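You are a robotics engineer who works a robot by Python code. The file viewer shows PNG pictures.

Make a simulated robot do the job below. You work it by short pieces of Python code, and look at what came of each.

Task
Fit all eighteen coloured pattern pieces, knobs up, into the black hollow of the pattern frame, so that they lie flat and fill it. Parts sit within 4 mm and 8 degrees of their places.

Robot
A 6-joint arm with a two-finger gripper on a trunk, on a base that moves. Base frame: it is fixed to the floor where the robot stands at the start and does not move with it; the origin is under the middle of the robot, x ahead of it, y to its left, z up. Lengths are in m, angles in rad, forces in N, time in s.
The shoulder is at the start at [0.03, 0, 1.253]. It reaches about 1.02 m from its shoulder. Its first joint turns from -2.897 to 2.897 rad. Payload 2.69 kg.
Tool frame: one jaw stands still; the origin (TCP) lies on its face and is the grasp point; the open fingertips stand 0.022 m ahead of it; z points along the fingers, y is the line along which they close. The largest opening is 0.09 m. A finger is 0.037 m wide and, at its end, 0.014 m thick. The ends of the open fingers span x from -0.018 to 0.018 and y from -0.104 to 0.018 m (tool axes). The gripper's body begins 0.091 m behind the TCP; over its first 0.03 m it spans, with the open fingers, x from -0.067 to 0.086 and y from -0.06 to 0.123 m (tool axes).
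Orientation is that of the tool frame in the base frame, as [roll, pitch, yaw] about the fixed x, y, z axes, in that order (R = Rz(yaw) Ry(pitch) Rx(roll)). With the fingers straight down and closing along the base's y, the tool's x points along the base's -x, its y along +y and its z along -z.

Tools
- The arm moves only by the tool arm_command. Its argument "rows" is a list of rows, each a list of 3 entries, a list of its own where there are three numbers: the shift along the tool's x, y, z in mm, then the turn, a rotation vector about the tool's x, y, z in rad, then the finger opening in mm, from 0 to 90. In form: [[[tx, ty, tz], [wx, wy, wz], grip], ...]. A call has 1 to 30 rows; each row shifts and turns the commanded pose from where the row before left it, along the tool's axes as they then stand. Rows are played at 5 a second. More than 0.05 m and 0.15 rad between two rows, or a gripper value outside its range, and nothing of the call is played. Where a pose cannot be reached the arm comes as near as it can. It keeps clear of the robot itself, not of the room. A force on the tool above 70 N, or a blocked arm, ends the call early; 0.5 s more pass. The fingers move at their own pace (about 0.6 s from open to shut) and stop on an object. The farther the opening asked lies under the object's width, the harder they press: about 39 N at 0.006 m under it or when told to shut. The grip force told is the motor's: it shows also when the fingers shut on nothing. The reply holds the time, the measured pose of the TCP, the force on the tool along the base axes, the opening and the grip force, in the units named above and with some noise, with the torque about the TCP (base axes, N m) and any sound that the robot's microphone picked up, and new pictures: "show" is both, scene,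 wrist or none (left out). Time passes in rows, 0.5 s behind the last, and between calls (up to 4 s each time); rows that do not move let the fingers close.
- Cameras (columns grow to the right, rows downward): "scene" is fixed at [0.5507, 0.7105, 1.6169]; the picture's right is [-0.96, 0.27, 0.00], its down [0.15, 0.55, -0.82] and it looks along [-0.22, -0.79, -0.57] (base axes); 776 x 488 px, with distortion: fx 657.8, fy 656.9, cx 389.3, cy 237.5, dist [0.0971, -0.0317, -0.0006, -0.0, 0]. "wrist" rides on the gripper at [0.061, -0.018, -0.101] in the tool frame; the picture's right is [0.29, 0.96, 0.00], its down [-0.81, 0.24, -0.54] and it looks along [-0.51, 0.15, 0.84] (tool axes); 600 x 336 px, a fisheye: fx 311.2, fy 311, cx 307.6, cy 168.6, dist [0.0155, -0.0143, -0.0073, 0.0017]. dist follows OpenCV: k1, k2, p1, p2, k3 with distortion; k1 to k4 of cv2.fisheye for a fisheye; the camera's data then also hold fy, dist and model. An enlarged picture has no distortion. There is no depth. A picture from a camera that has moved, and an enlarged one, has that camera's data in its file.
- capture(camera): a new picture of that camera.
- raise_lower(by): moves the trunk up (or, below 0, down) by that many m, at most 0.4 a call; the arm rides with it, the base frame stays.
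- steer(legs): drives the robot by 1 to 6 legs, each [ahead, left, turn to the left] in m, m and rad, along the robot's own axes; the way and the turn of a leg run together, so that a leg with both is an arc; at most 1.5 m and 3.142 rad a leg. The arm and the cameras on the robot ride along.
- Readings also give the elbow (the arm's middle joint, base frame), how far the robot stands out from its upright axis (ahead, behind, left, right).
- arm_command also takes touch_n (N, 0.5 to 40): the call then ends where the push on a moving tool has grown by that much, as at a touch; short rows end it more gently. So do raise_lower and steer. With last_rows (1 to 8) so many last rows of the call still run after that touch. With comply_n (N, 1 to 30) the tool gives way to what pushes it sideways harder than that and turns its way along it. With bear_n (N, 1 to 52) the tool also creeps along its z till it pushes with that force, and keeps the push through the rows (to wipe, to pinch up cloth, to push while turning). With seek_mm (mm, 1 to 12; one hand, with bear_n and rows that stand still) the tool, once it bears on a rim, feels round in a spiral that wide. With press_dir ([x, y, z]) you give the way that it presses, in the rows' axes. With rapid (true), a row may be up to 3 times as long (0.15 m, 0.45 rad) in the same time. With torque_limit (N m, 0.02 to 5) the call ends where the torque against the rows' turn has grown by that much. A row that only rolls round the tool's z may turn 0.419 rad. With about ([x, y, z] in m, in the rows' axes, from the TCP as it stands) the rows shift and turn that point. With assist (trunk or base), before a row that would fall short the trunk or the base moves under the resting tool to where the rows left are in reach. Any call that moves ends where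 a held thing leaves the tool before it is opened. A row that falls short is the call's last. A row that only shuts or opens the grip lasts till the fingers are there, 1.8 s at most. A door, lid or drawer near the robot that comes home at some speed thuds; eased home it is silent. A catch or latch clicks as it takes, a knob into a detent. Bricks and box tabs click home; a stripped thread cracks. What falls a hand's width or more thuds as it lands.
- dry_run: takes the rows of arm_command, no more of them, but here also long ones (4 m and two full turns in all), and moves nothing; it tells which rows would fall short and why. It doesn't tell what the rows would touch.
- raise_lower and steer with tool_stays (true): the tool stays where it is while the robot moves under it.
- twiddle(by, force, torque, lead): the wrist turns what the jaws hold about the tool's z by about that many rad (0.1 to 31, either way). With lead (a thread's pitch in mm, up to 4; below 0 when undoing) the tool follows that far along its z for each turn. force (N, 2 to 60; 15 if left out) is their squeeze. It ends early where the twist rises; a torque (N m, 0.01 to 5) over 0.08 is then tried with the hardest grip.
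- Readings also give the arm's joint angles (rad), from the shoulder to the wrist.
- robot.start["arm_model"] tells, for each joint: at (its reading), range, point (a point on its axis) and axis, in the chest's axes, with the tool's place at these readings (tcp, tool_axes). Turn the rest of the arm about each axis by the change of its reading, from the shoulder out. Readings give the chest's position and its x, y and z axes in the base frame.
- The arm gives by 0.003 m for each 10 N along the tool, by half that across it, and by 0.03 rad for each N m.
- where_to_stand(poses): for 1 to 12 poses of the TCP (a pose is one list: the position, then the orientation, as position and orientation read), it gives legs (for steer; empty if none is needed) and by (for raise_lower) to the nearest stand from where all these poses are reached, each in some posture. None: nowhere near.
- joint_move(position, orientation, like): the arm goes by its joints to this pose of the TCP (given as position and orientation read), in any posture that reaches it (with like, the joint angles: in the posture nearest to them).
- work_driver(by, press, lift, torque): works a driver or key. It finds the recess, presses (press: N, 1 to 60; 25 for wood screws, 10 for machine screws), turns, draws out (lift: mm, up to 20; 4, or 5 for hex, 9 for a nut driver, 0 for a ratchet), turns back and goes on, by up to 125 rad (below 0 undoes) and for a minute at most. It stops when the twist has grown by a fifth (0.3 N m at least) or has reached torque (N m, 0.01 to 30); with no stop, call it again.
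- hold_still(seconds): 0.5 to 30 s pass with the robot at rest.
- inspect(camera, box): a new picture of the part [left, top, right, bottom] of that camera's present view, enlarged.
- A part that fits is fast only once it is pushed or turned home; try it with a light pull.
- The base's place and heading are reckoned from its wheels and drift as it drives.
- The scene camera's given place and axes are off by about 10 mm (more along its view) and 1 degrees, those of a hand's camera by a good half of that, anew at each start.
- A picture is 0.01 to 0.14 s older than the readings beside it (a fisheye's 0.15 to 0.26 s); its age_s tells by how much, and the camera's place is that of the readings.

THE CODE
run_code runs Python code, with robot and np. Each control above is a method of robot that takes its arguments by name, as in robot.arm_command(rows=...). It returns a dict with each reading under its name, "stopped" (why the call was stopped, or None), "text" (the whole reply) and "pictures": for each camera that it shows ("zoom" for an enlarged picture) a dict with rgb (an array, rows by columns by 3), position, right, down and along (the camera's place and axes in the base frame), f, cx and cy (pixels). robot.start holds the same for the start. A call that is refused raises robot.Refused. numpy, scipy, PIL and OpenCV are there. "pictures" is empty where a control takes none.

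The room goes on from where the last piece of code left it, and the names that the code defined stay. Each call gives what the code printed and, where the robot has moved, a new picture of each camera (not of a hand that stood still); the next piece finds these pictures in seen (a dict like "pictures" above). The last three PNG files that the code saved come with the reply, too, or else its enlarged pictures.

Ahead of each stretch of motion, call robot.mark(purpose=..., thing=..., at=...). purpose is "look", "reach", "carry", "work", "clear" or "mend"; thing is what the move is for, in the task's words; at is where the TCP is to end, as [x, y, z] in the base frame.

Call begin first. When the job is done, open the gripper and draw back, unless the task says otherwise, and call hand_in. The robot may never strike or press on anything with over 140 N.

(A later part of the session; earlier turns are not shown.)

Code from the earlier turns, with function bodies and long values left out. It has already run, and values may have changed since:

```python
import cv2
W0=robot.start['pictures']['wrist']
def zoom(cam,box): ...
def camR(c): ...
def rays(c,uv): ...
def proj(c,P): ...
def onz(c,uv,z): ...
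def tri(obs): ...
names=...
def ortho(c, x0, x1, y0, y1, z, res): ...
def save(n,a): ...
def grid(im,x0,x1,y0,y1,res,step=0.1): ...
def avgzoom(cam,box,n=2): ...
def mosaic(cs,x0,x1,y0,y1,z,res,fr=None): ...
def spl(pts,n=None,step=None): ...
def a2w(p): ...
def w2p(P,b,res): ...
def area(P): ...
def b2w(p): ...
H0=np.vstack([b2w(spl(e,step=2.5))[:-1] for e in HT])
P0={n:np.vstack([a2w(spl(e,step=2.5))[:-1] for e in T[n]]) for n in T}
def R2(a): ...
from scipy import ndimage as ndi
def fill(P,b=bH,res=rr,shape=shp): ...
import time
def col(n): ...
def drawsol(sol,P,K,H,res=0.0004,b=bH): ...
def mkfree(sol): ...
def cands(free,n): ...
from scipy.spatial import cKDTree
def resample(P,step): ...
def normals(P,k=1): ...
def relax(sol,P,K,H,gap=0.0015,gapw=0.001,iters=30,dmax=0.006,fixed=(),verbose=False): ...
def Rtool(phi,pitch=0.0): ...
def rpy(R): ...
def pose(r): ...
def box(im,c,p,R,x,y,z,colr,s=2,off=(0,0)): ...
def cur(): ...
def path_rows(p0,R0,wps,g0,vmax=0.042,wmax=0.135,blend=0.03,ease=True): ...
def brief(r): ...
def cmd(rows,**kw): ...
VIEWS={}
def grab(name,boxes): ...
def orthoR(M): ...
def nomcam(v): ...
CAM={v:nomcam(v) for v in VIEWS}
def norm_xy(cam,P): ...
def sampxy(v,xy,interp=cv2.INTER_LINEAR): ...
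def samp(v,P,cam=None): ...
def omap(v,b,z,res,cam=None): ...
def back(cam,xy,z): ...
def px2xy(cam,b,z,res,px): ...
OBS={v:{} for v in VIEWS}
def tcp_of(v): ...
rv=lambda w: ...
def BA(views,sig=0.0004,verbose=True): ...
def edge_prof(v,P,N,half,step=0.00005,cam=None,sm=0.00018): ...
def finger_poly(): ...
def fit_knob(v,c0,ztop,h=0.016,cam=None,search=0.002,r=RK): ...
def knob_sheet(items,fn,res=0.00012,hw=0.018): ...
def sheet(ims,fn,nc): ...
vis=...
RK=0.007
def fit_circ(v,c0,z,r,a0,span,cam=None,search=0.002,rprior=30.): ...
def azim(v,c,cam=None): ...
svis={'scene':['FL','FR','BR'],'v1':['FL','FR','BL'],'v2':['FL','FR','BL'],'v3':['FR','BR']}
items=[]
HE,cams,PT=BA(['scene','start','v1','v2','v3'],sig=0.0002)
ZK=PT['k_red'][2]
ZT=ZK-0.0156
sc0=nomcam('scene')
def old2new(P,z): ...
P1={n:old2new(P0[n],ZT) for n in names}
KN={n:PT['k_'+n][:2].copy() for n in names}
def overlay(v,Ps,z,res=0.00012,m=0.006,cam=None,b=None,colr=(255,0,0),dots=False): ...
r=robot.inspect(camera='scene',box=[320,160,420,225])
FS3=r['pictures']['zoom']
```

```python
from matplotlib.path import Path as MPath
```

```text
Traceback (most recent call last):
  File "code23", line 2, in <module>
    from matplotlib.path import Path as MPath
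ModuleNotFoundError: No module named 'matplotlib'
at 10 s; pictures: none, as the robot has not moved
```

```python
WC={**{k:v for k,v in W0.items() if k!='rgb'},'position':np.zeros(3),'right':np.array([1.,0,0]),'down':np.array([0,1.,0]),'along':np.array([0,0,1.])}
FIX=[(318,93),(345,93),(365,120),(379,161),(403,170),(416,212),(470,345),(295,345),(295,150)]
MOV={90:[(72,46),(96,55),(104,90),(101,188),(90,230),(122,260),(140,345),(-10,345),(-10,150),(30,70)]}
def fmask(g):
    m=np.zeros((536,800),np.uint8)
    for poly in (FIX,MOV[g]): cv2.fillPoly(m,[np.array(poly,np.int32)+100],1)
    return m
FM={90:fmask(90)}
def hidden(v,P,cam=None,knobs=None):
    cam=cam or CAM[v]; bad=np.zeros(len(P),bool)
    if not v.startswith('scene'):
        g=VIEWS[v].get('g',90); uv=proj(WC,(P-cam[0])@cam[1])+100
        u=np.clip(uv[:,0].round().astype(int),0,799); w=np.clip(uv[:,1].round().astype(int),0,535); bad|=FM[g][w,u]>0
    for k in (knobs if knobs is not None else []):   # k=(x,y,ztop)
        s=np.clip((k[2]+0.0005-P[:,2])/(cam[0][2]-P[:,2]),0,1)[:,None]; A=P[:,:2]; B=A+(cam[0][:2]-A)*s
        d=B-A; t=np.clip(((k[:2]-A)*d).sum(1)/np.maximum((d*d).sum(1),1e-12),0,1)
        bad|=np.linalg.norm(A+d*t[:,None]-k[:2],axis=1)<0.0085
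    return bad
def smooth_closed(P,s): return ndi.gaussian_filter1d(P,s,axis=0,mode='wrap')
def edge_score(v,P,N,z,half,cam=None,inner=0.0012,step=0.00005):
    P3=np.c_[P,np.full(len(P),z)] if P.shape[1]==2 else P; N3=np.c_[N,np.zeros(len(N))] if N.shape[1]==2 else N
    t,c,g,ok=edge_prof(v,P3,N3,half+0.0008,step=step,cam=cam)
    c=ndi.gaussian_filter1d(c,0.00012/step,axis=1,mode='nearest')
    ci,ok2=samp(v,P3-N3*(half+inner),cam)
    return t,c,ci,ok&ok2,P3,N3
def dp_path(S,lam):
    n,m=S.shape; S2=np.vstack([S[-30:],S,S[:30]]); idx=np.arange(m); Tm=-lam*np.abs(idx[:,None]-idx[None,:])**1.5
    V=S2[0].copy(); B=[]
    for i in range(1,len(S2)):
        A=V[None,:]+Tm; b=A.argmax(1); B.append(b); V=A[idx,b]+S2[i]
    k=V.argmax(); path=[k]
    for b in B[::-1]: k=b[k]; path.append(k)
    return np.array(path[::-1])[30:-30]
def snap(v,P,z,half,knobs,cam=None,ctop=None):
    N=normals(smooth_closed(P,1.5))
    t,c,ci,ok,P3,N3=edge_score(v,P,N,z,half,cam)
    ok&=~hidden(v,P3,cam,knobs)&~hidden(v,P3-N3*0.001,cam,knobs)&~hidden(v,P3+N3*0.001,cam,knobs)
    if ok.sum()<10: return np.zeros(len(P)),np.zeros(len(P)),N
    med=np.median(ci[ok],0); ch=lambda a:a/np.maximum(np.linalg.norm(a,axis=-1,keepdims=True),1)
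    good=ok&(np.linalg.norm(ch(ci)-ch(med),axis=1)<0.09)&(ci.sum(1)>0.55*med.sum())
    wg=ndi.gaussian_filter1d(good*1.0,6,mode='wrap')[:,None]; cl=(ndi.gaussian_filter1d(ci*good[:,None],6,axis=0,mode='wrap')+0.01*med)/(wg+0.01)
    dl=np.linalg.norm(c,axis=2)/np.linalg.norm(cl,axis=1)[:,None]
    D=np.sqrt((np.maximum(1-dl,0))**2+(2.0*np.linalg.norm(ch(c)-ch(cl)[:,None],axis=2))**2)
    G=np.gradient(D,axis=1)/(t[1]-t[0])*1e-3; sh=int(0.0005/(t[1]-t[0])); Dp=np.c_[np.repeat(D[:,:1],sh,1),D[:,:-sh]]
    S=np.sqrt(np.maximum(G,0))*np.exp(-(Dp/0.25)**2)*ok[:,None]*(np.abs(t)<=half)
    k=dp_path(S,0.02); sc=S[np.arange(len(P)),k]
    return t[k],sc*ok,N
ZE=ZT-0.0005
knobs0=[np.r_[KN[n],ZK] for n in names]
def refine_outline(P,obs,halves=(0.003,0.0012,0.0007),report=False):
    """obs: list of (view,weight)"""
    for half in halves:
        P=resample(P,0.0005); E=[];Wt=[]
        for v,w in obs:
            e,s,N=snap(v,P,ZE,half,knobs0)
            d=P-CAM[v][0][:2]; tn=(d*N).sum(1)/(CAM[v][0][2]-ZE)
            E.append(e); Wt.append(w*np.minimum(s,1.0)**2*np.where(tn>0.02,1,0.5)/(1+(tn/0.7)**2))
        E=np.array(E);Wt=np.array(Wt); ref=E[Wt.argmax(0),np.arange(len(P))]
        Wt2=Wt/(1+((E-ref)/0.0004)**4); W=Wt2.sum(0); e=(E*Wt2).sum(0)/np.maximum(W,1e-9)
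        W=np.minimum(W,0.3)+1e-6; e=ndi.gaussian_filter1d(e*W,1.2,mode='wrap')/ndi.gaussian_filter1d(W,1.2,mode='wrap')
        P=smooth_closed(P+N*e[:,None],0.9)
    return P,(E,Wt,N)
P2={};DBG={}
t0=time.time()
for n in names:
    P2[n],DBG[n]=refine_outline(smooth_closed(resample(P1[n],0.0005),2),[('v1',1),('v2',1),('v3',1.5),('scene',0.3)])
print(time.time()-t0)
bestv={n:('v3' if n in('orangeB','blueB','greyB') else 'scene' if n in('pinkB','yellowB') else 'v2') for n in names}
sheet([overlay(bestv[n],[P2[n][::2]],ZE,res=0.0002,dots=True,colr=(255,0,0) if n!='red' else (0,0,255)) for n in names[:9]],'a.png',3)
sheet([overlay(bestv[n],[P2[n][::2]],ZE,res=0.0002,dots=True,colr=(0,0,255)) for n in names[9:]],'b.png',3)
```

```text
19.921424865722656
at 10 s; pictures: a.png
```

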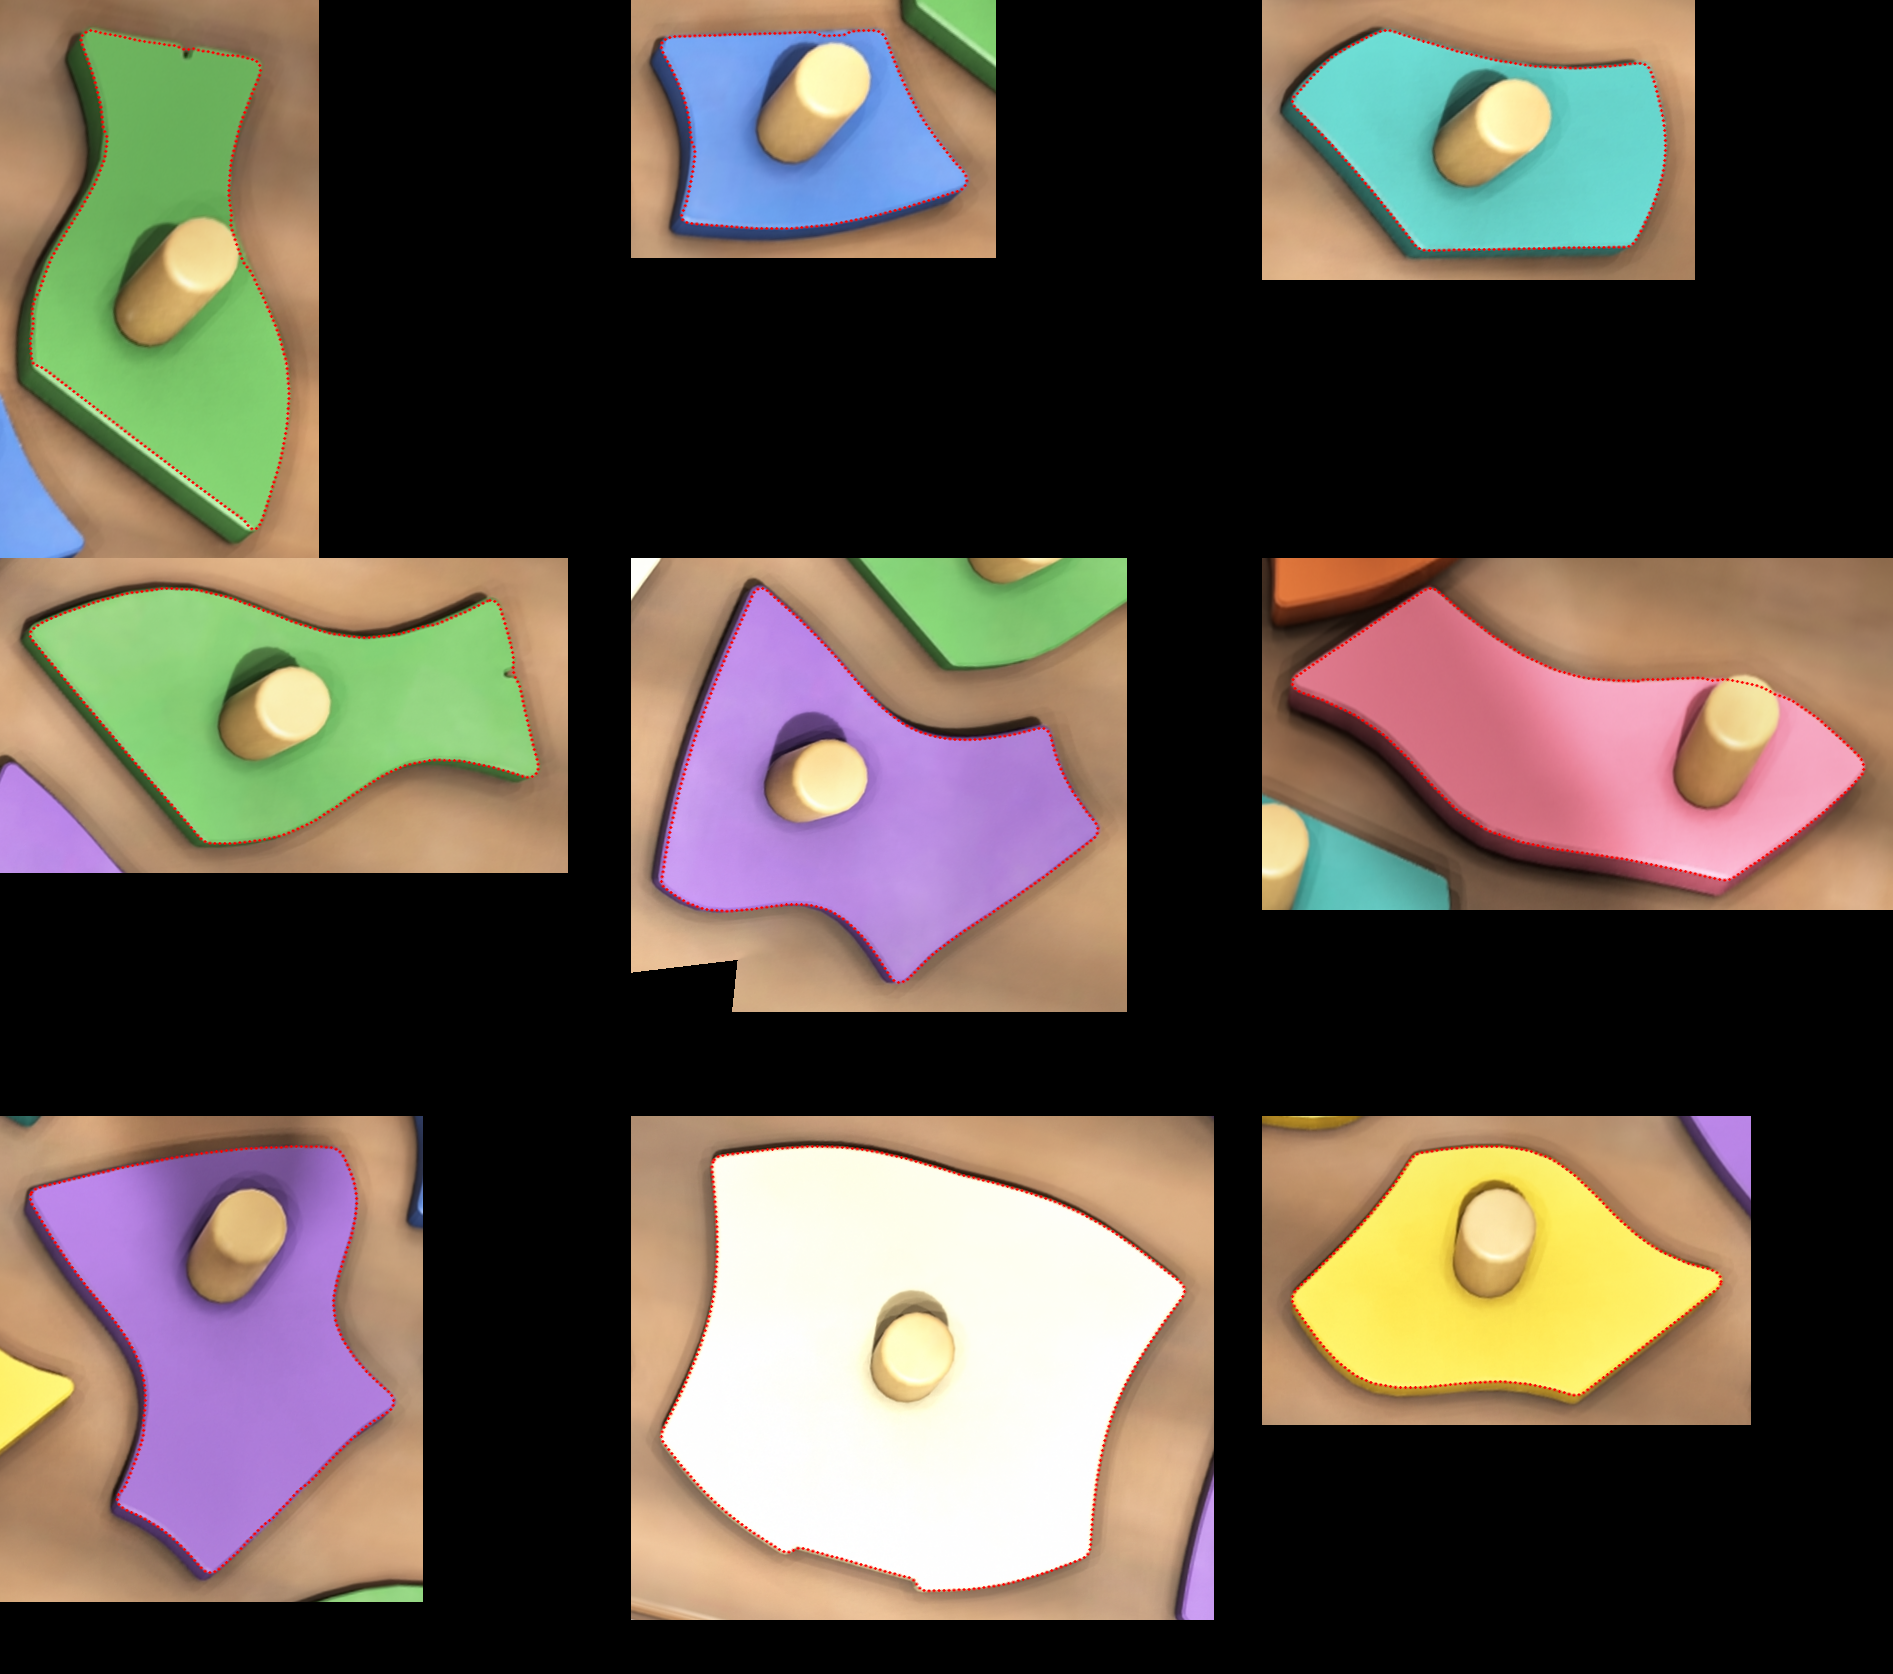

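View /workdir/runs/start0/b.png

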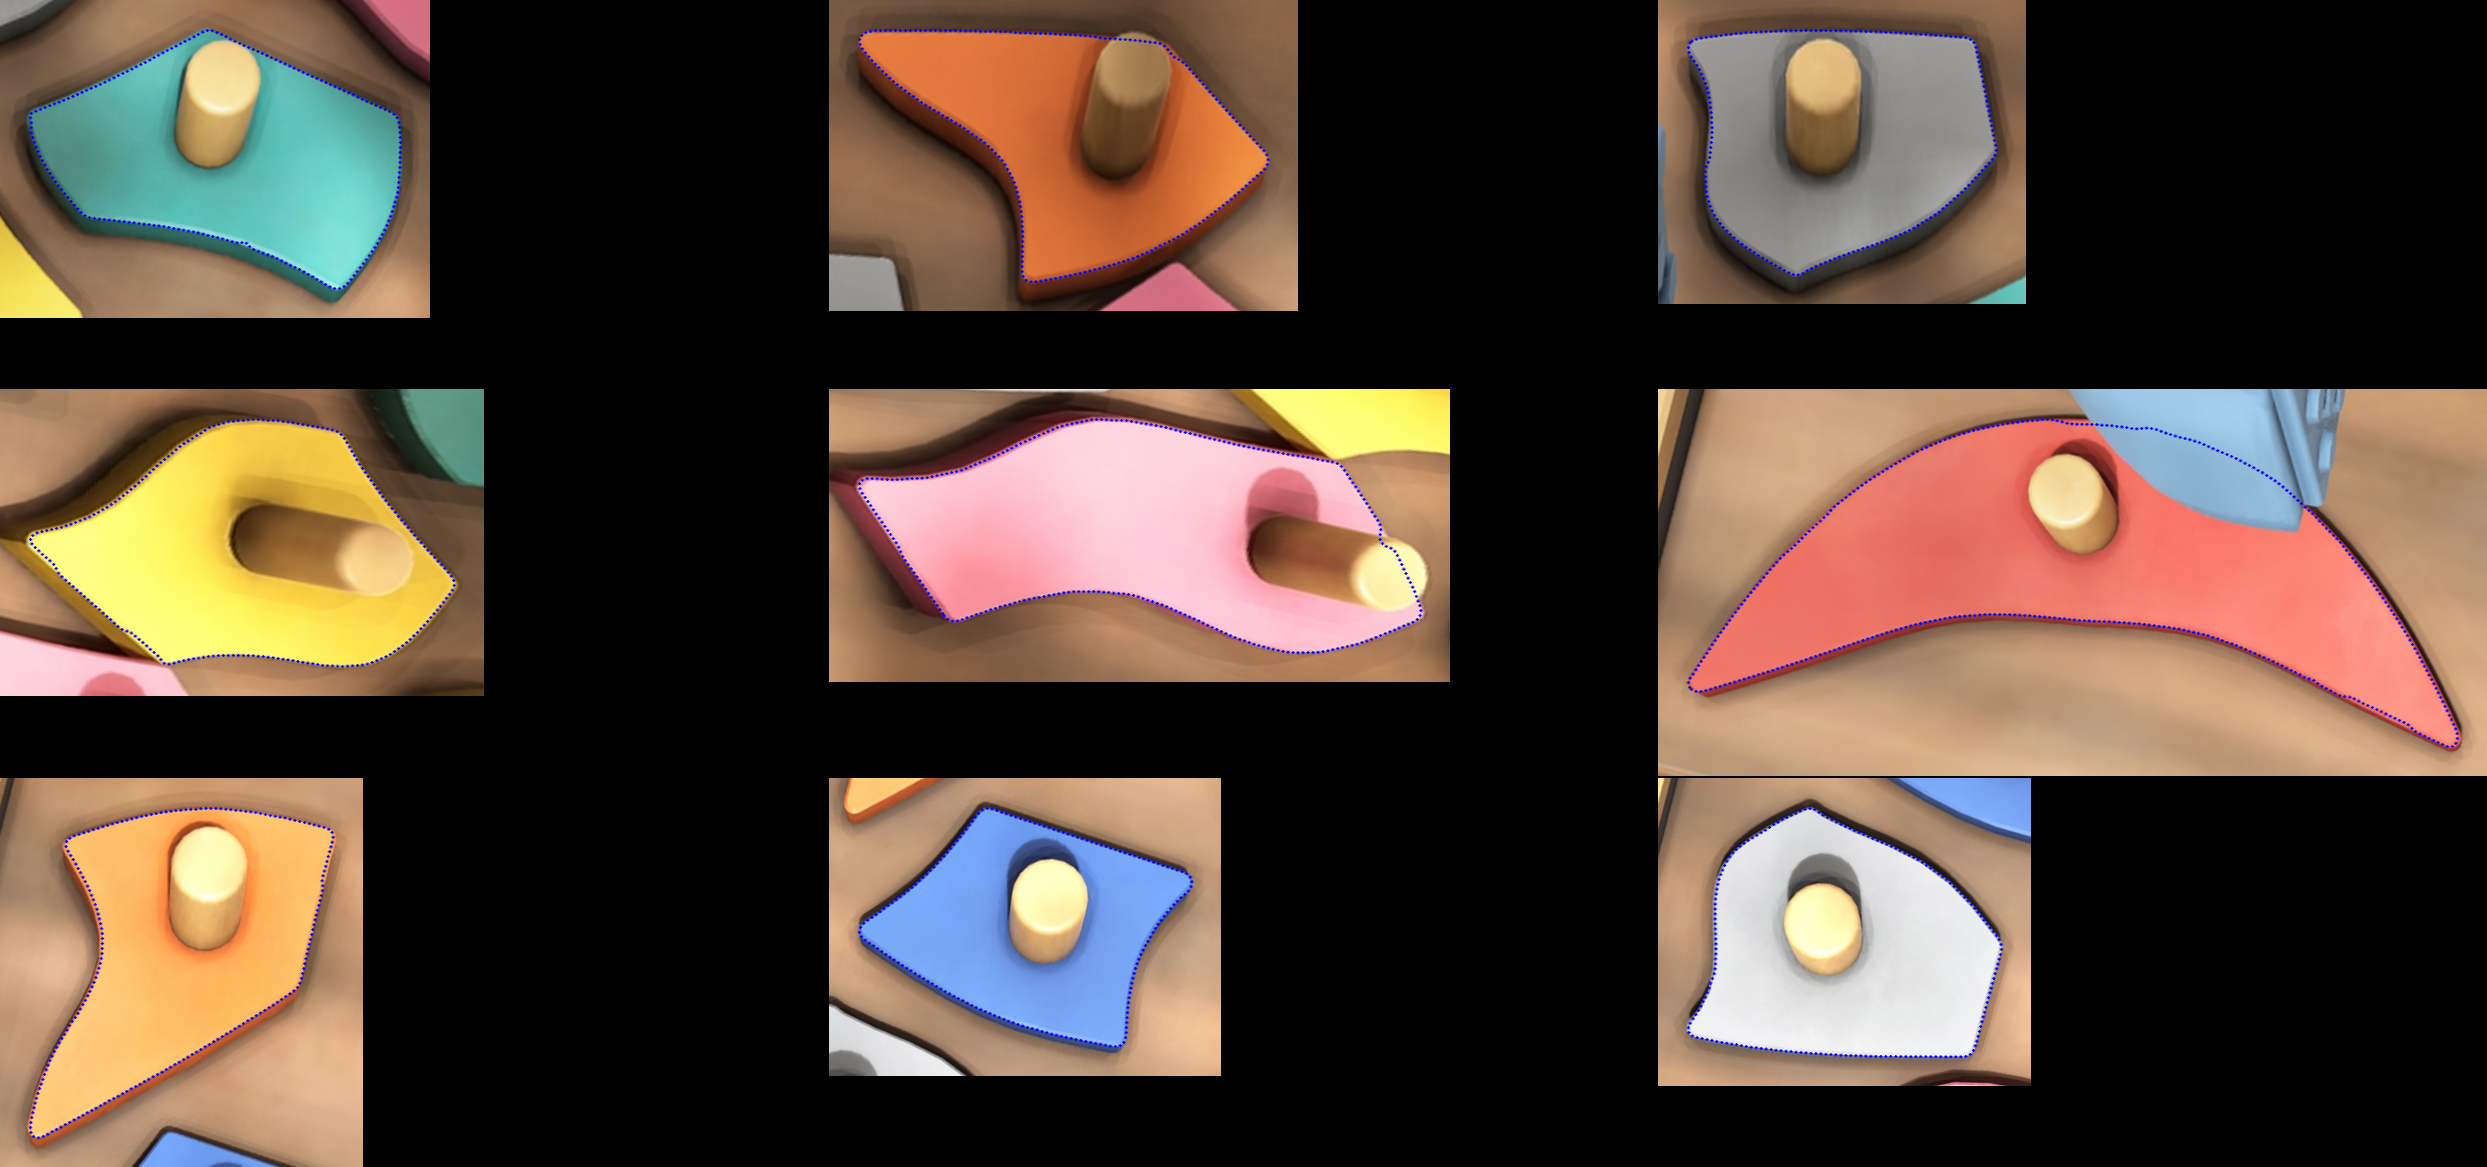

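```python
pairs=[('greyA','greyB'),('purpleB','purpleA'),('pinkA','pinkB'),('tealA','tealB'),('greenL','greenB'),('blueB','blueA'),('yellowA','yellowB'),('orangeA','orangeB'),('red','red'),('cream','cream')]
def icp(A,B,a,t,iters=25,scale=0.0003):
    Bd=resample(B,0.0002); Nb=normals(Bd,3); tr=cKDTree(Bd)
    for it in range(iters):
        p=A@R2(a).T+t; d,k=tr.query(p); n=Nb[k]; e=((p-Bd[k])*n).sum(1); v=p-t
        s=max(scale,np.median(np.abs(e))*2); w=1/(1+(e/s)**2); J=np.c_[n,n[:,1]*v[:,0]-n[:,0]*v[:,1]]
        x=-np.linalg.solve((J*w[:,None]).T@J,(J*w[:,None]).T@e); t=t+x[:2]; a+=x[2]
    return a,t,e,p
L2={n:P2[n]-KN[n] for n in names}
def mirror(L): return (L*[1,-1])[::-1]
MIR={}; ims=[]
for A,B in pairs:
    M=mirror(L2[A]); tr=cKDTree(L2[B])
    a0=min(np.radians(np.arange(0,360,3)),key=lambda a:tr.query(M[::5]@R2(a).T)[0].mean())
    a,t,e,p=icp(M,L2[B],a0,np.zeros(2)); MIR[(A,B)]=(a,t)
    print(A,B,'knob off',(t*1e3).round(2),'mean %.2f sd %.2f max %.2f'%(e.mean()*1e3,e.std()*1e3,np.abs(e).max()*1e3))
    b=(-0.06,0.06,-0.09,0.09) if A=='red' else (-0.07,0.07,-0.07,0.09); res=0.0004; im=np.full((350,450,3),255,np.uint8)
    cv2.polylines(im,[(w2p(L2[B],b,res)*16).astype(np.int32)],True,(0,0,0),1,cv2.LINE_AA,4)
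    cv2.polylines(im,[(w2p(p+normals(p)*e[:,None]*9,b,res)*16).astype(np.int32)],True,(255,0,0),1,cv2.LINE_AA,4); cv2.putText(im,A,(2,14),0,0.5,(0,0,0),1); ims.append(im)
sheet(ims,'c.png',4)
```

```text
greyA greyB knob off [ 0.14 -0.  ] mean 0.07 sd 0.12 max 0.41
purpleB purpleA knob off [-0.12 -0.37] mean 0.18 sd 0.24 max 0.64
pinkA pinkB knob off [-0.1   0.17] mean 0.19 sd 0.20 max 1.43
tealA tealB knob off [0.05 0.05] mean 0.07 sd 0.18 max 0.54
greenL greenB knob off [-0.35 -0.22] mean -0.37 sd 0.50 max 1.29
blueB blueA knob off [ 0.04 -0.17] mean 0.14 sd 0.20 max 0.96
yellowA yellowB knob off [-0.09 -0.22] mean 0.13 sd 0.22 max 0.94
orangeA orangeB knob off [ 0.24 -0.48] mean 0.11 sd 0.30 max 1.22
red red knob off [-0.09 -1.27] mean 0.00 sd 0.23 max 0.69
cream cream knob off [-0.41 -1.5 ] mean 0.00 sd 0.03 max 0.11
at 10 s; pictures: c.png
```

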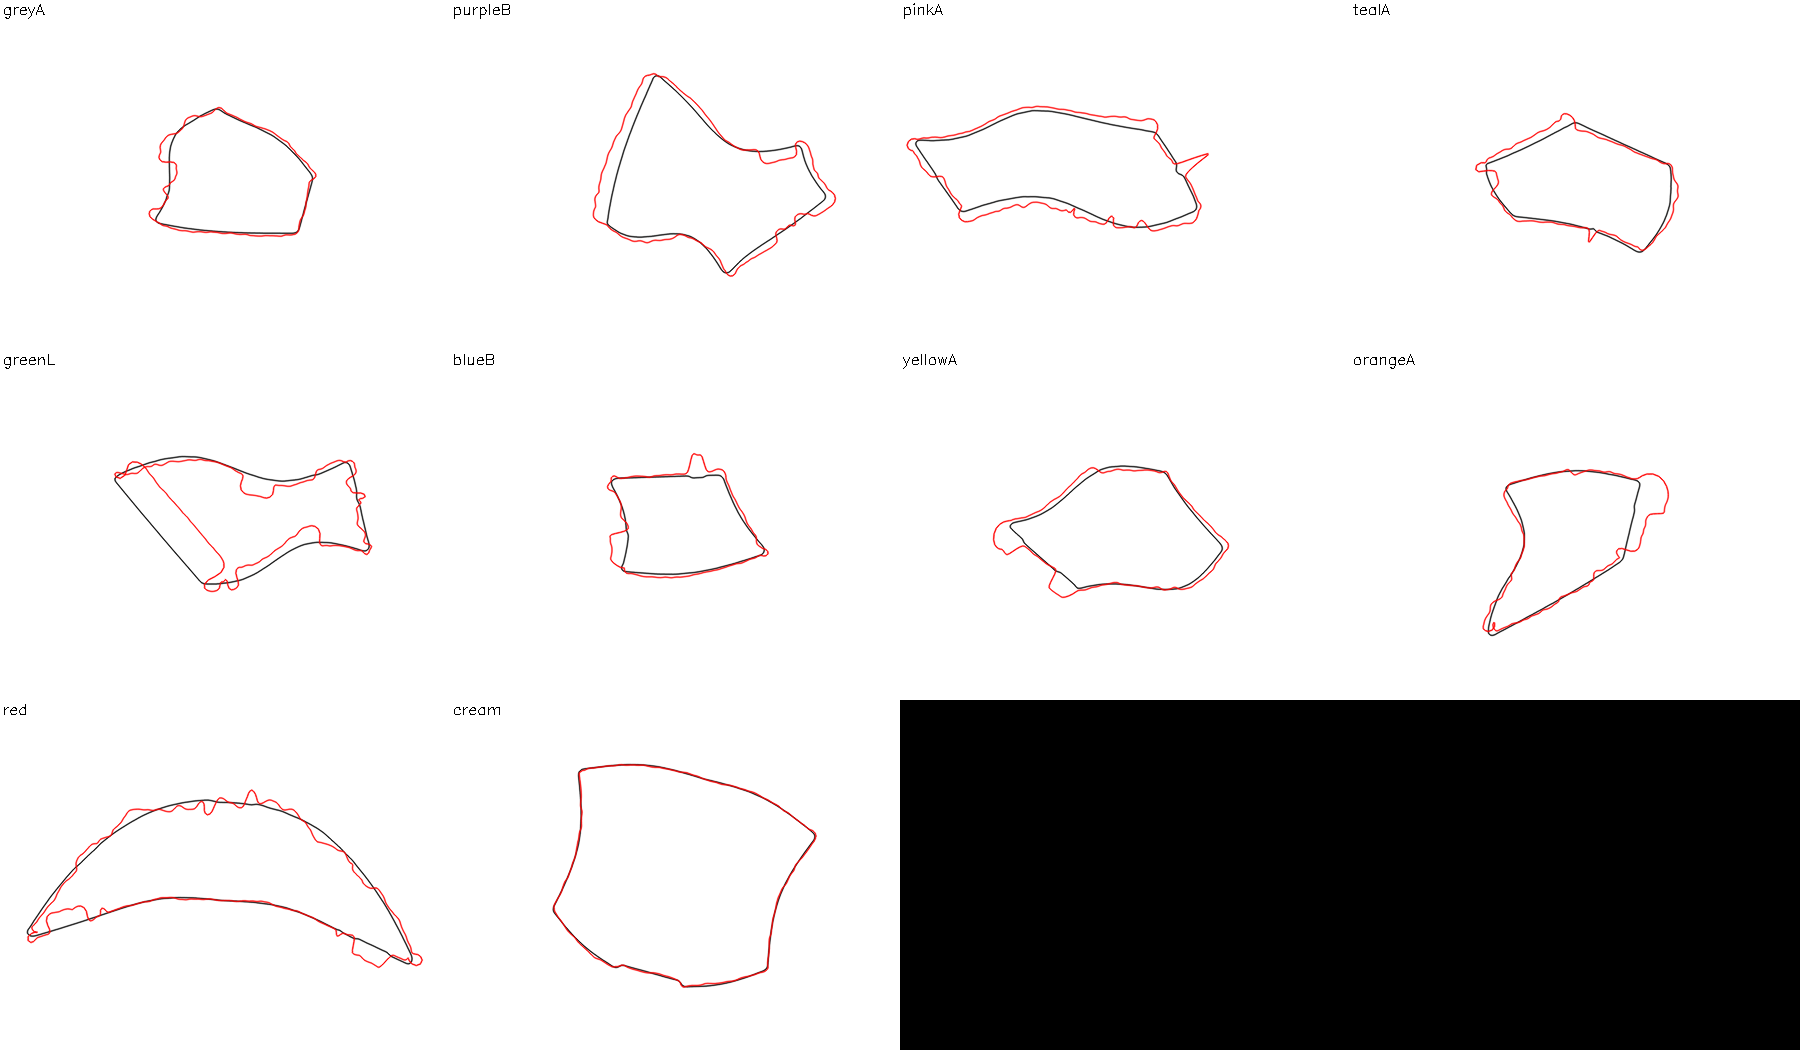

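```python
def conf(n):
    E,Wt,N=DBG[n]; return ndi.minimum_filter1d(np.minimum(Wt.sum(0),0.1)/0.1,5,mode='wrap')
LM={}
for A,B in pairs:
    M=mirror(L2[A]); cA=conf(A)[::-1]; cB=conf(B); a,t=MIR[(A,B)]
    MM=M.copy(); BB=L2[B].copy()
    def merge(X,cX,Y,cY):
        Yd=Y; Ny=normals(Yd,2); d,k=cKDTree(Yd).query(X); Nx=normals(X,2)
        e=((Yd[k]-X)*Ny[k]).sum(1)   # >0: Y lies outside X
        w=np.clip(0.5+e/0.0006,0,1); w=np.where((cX<0.3)&(cY[k]>0.3),1,w); w=np.where((cY[k]<0.3)&(cX>0.3),0,w)
        return X+Nx*ndi.gaussian_filter1d(w*e,1.5,mode='wrap')[:,None]
    for it in range(3):
        p=M@R2(a).T+t; BB=merge(L2[B],cB,p,cA); MM=(merge(p,cA,L2[B],cB)-t)@R2(a)
        a,t,e,_=icp(MM,BB,a,t)
    BB=smooth_closed(resample(BB,0.0005),0.8)
    LM[B]=BB
    if A!=B: LM[A]=mirror((BB-t)@R2(a))
    print(A,B,(t*1e3).round(2),'sd %.2f'%(e.std()*1e3),round(area(BB)*1e6))
ZF=0.8068
H1=old2new(H0,ZF)
bF=(0.2,0.6,-0.31,0.09)
save('a.png',overlay('scene',[H1],ZF,res=0.0003,b=bF,dots=True))
save('b.png',overlay('v2',[H1],ZF,res=0.0003,b=bF,dots=True))
save('c.png',overlay('v3',[H1],ZF,res=0.0003,b=bF,dots=True))
```

```text
greyA greyB [ 0.14 -0.  ] sd 0.01 2289
purpleB purpleA [-0.12 -0.37] sd 0.01 3635
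pinkA pinkB [-0.11  0.18] sd 0.02 3421
tealA tealB [0.05 0.04] sd 0.02 2407
greenL greenB [-0.35 -0.22] sd 0.02 3246
blueB blueA [ 0.04 -0.17] sd 0.02 1833
yellowA yellowB [-0.09 -0.23] sd 0.02 2774
orangeA orangeB [ 0.24 -0.47] sd 0.02 2316
red red [-0.09 -1.27] sd 0.02 4657
cream cream [-0.41 -1.5 ] sd 0.00 6643
at 10 s; pictures: a.png, b.png, c.png
```

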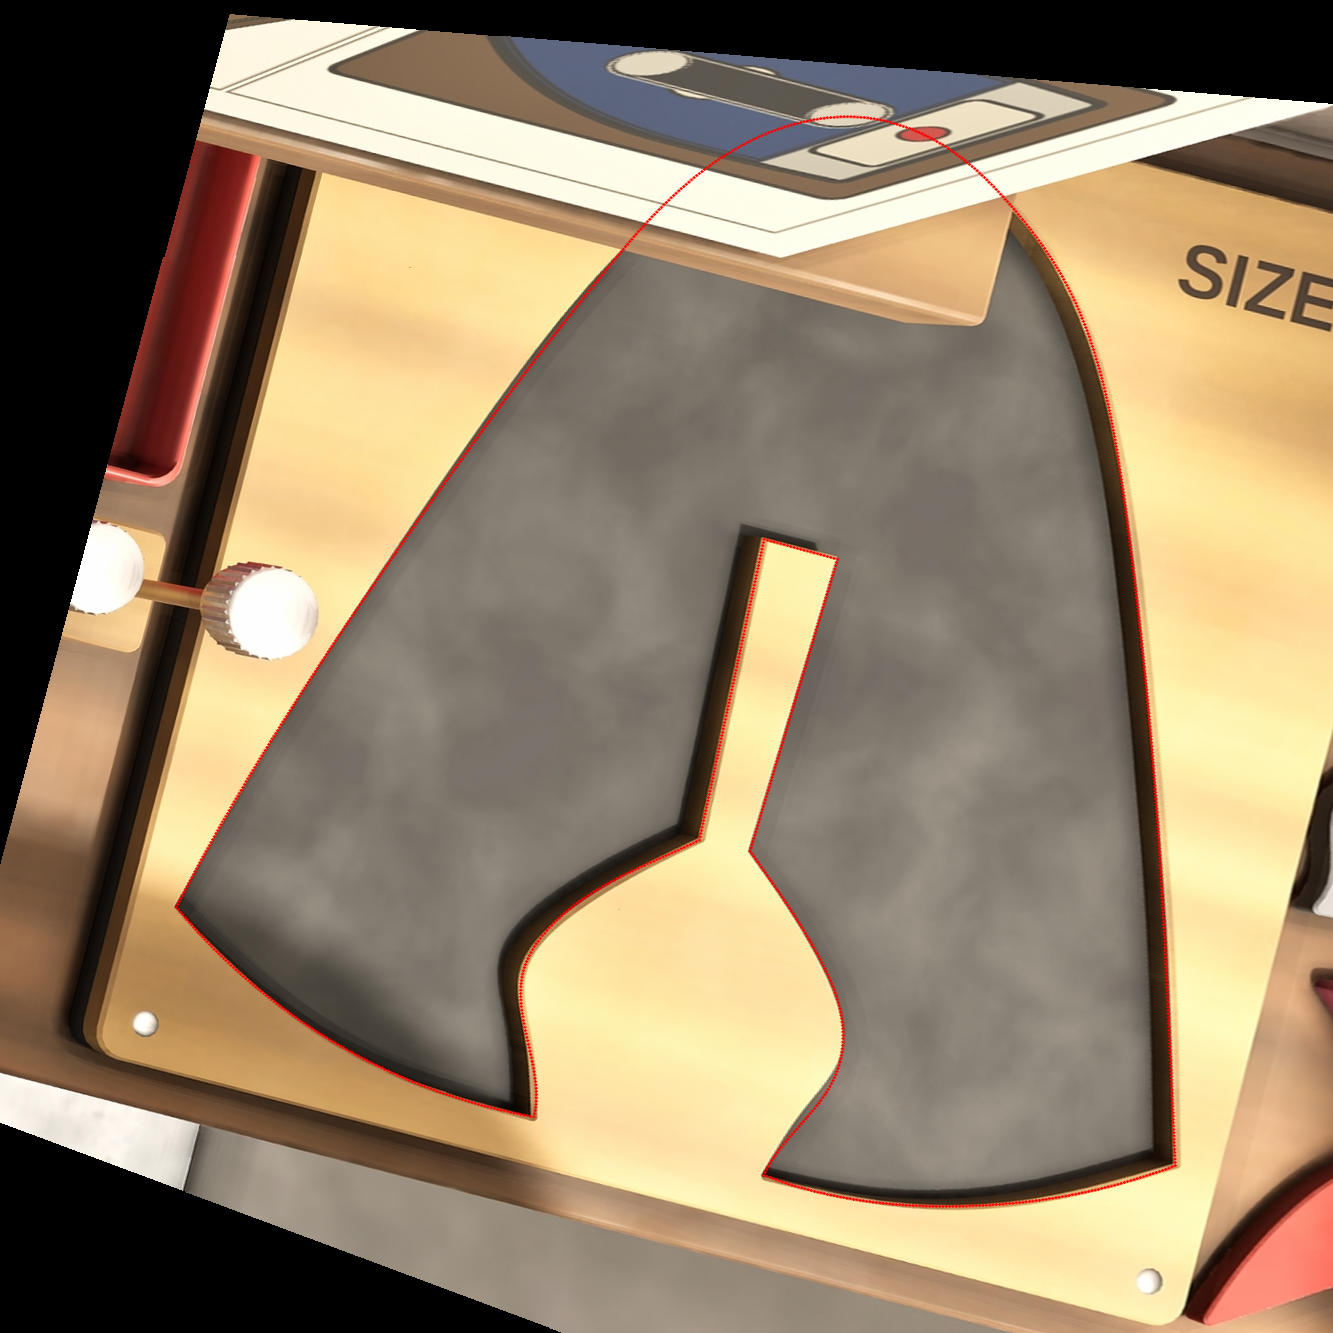

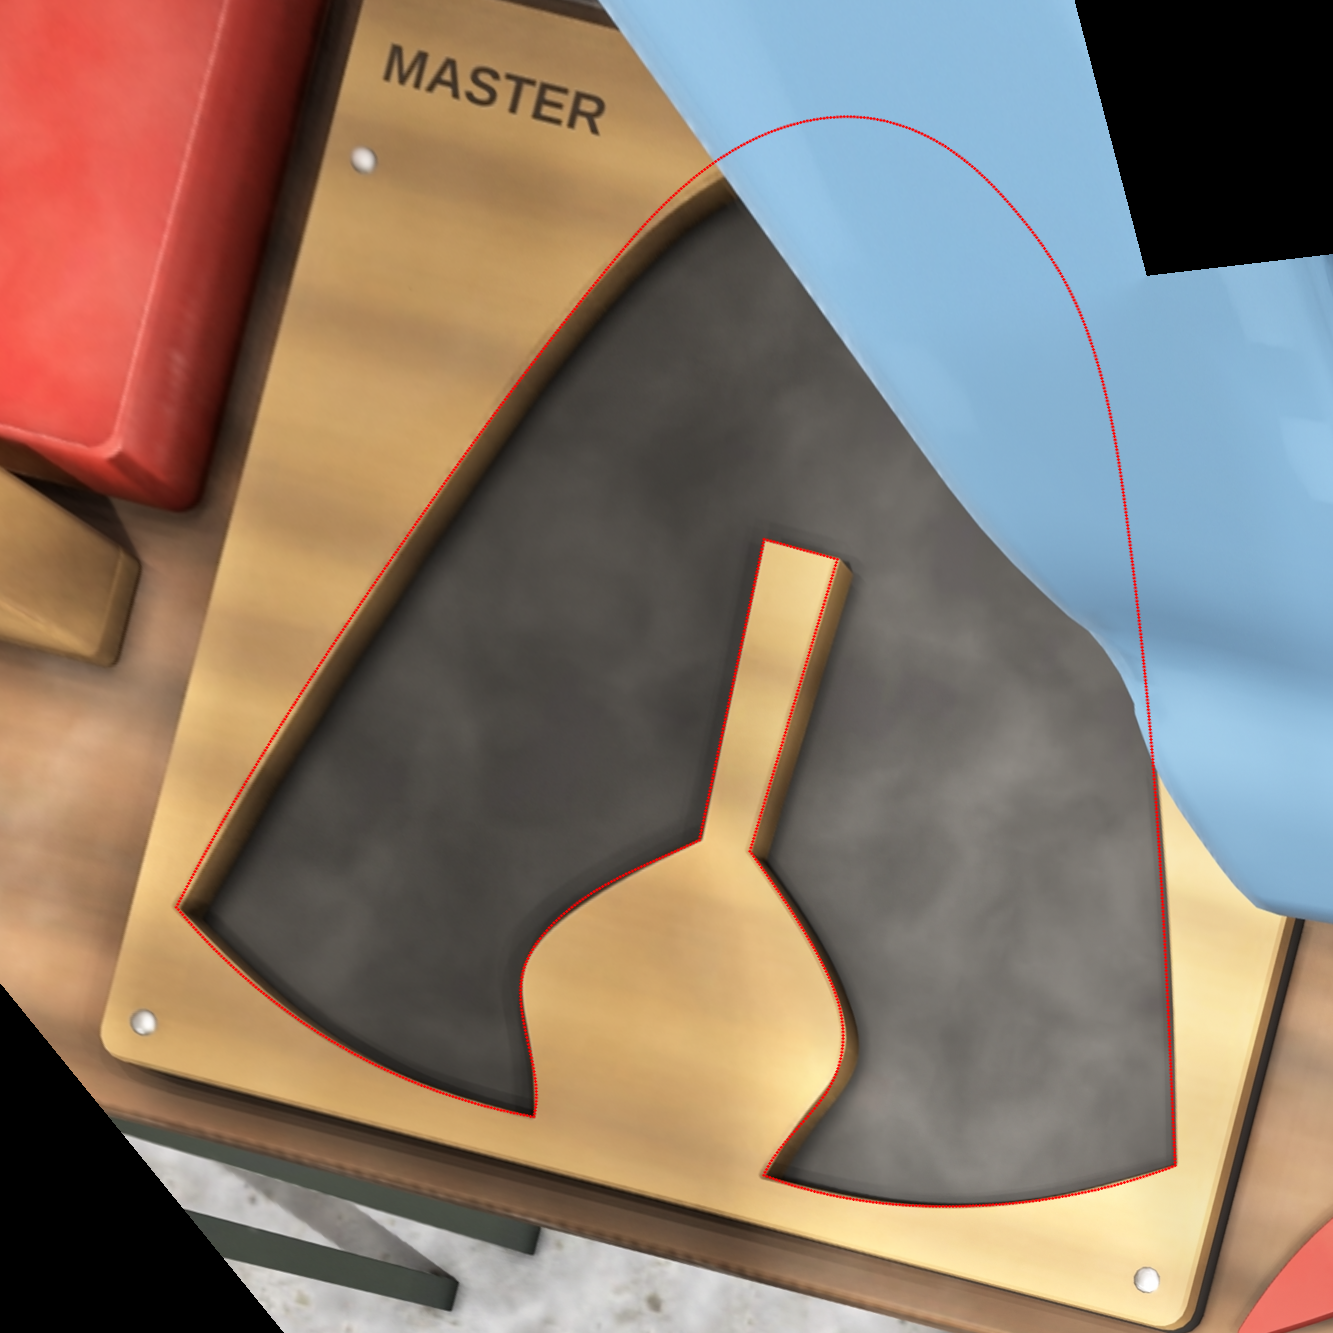

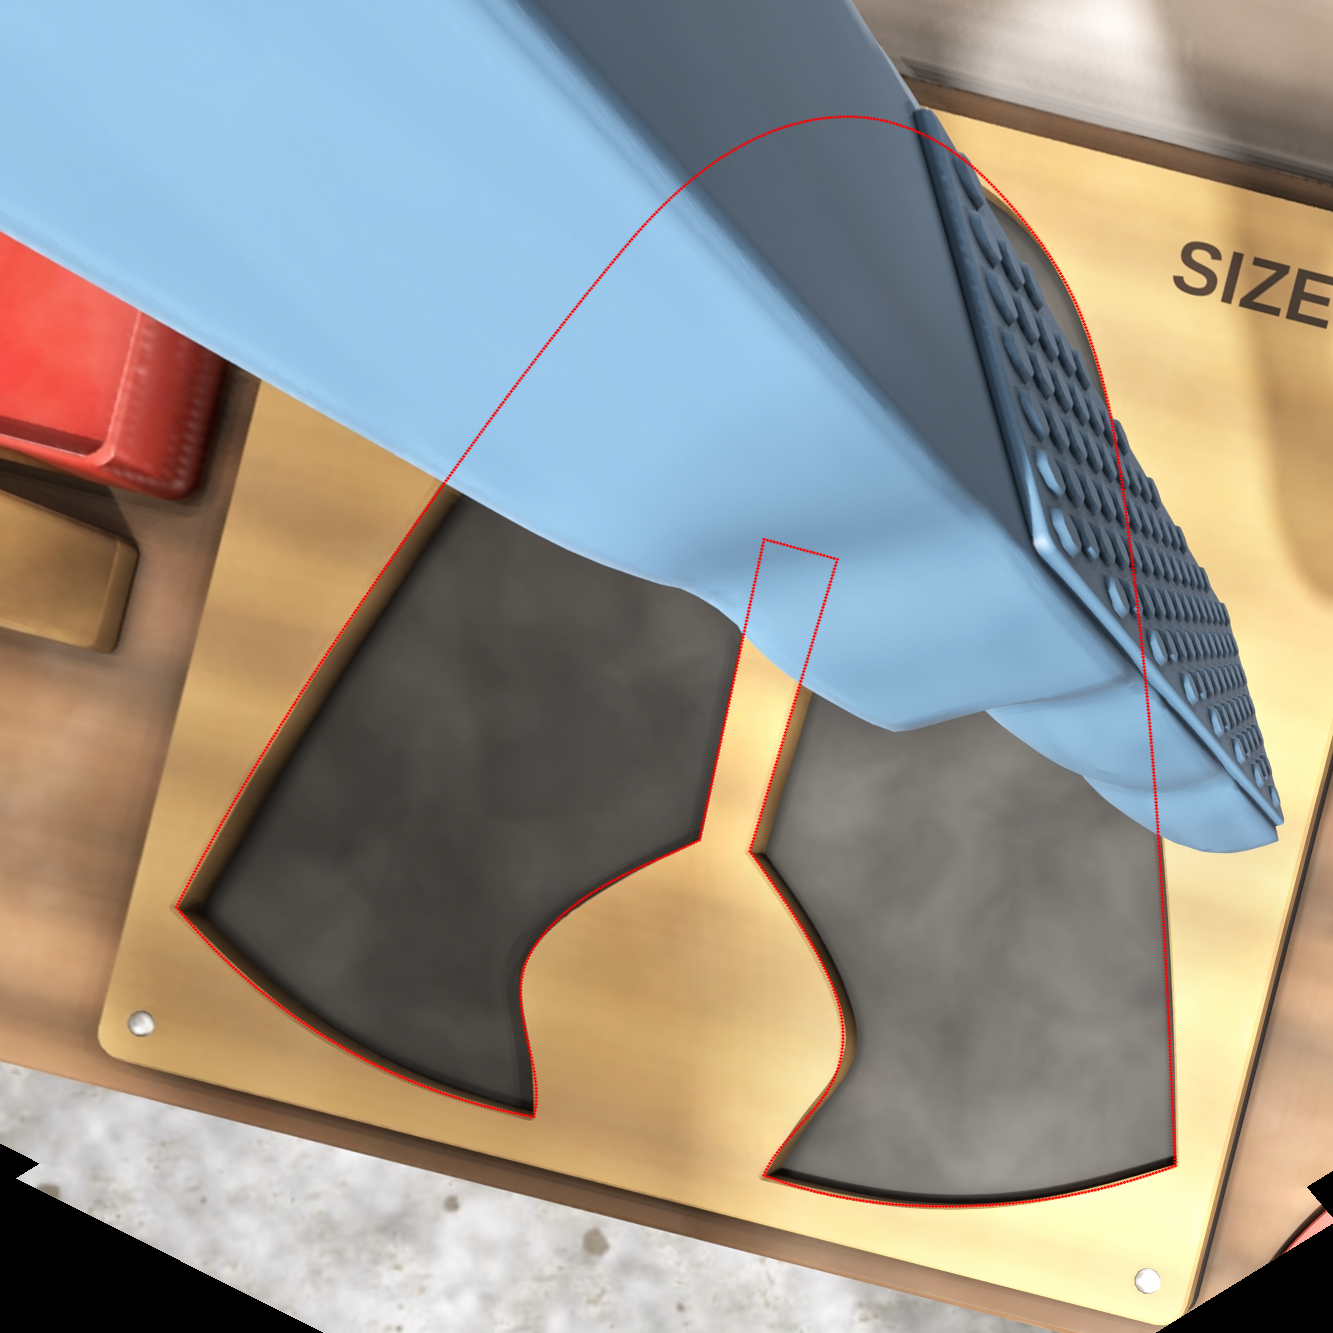

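```python
bb=(0.228,0.288,-0.275,-0.205)
Hd=resample(H1,0.001)
ims=[overlay(v,[Hd],ZF,res=0.00012,b=bb,dots=True) for v in ('scene','v2','v3')]
bb=(0.235,0.295,-0.19,-0.12)
ims+=[overlay(v,[Hd],ZF,res=0.00012,b=bb,dots=True) for v in ('scene','v2','v3')]
sheet(ims,'a.png',3)
```

```text
at 10 s; pictures: a.png
```

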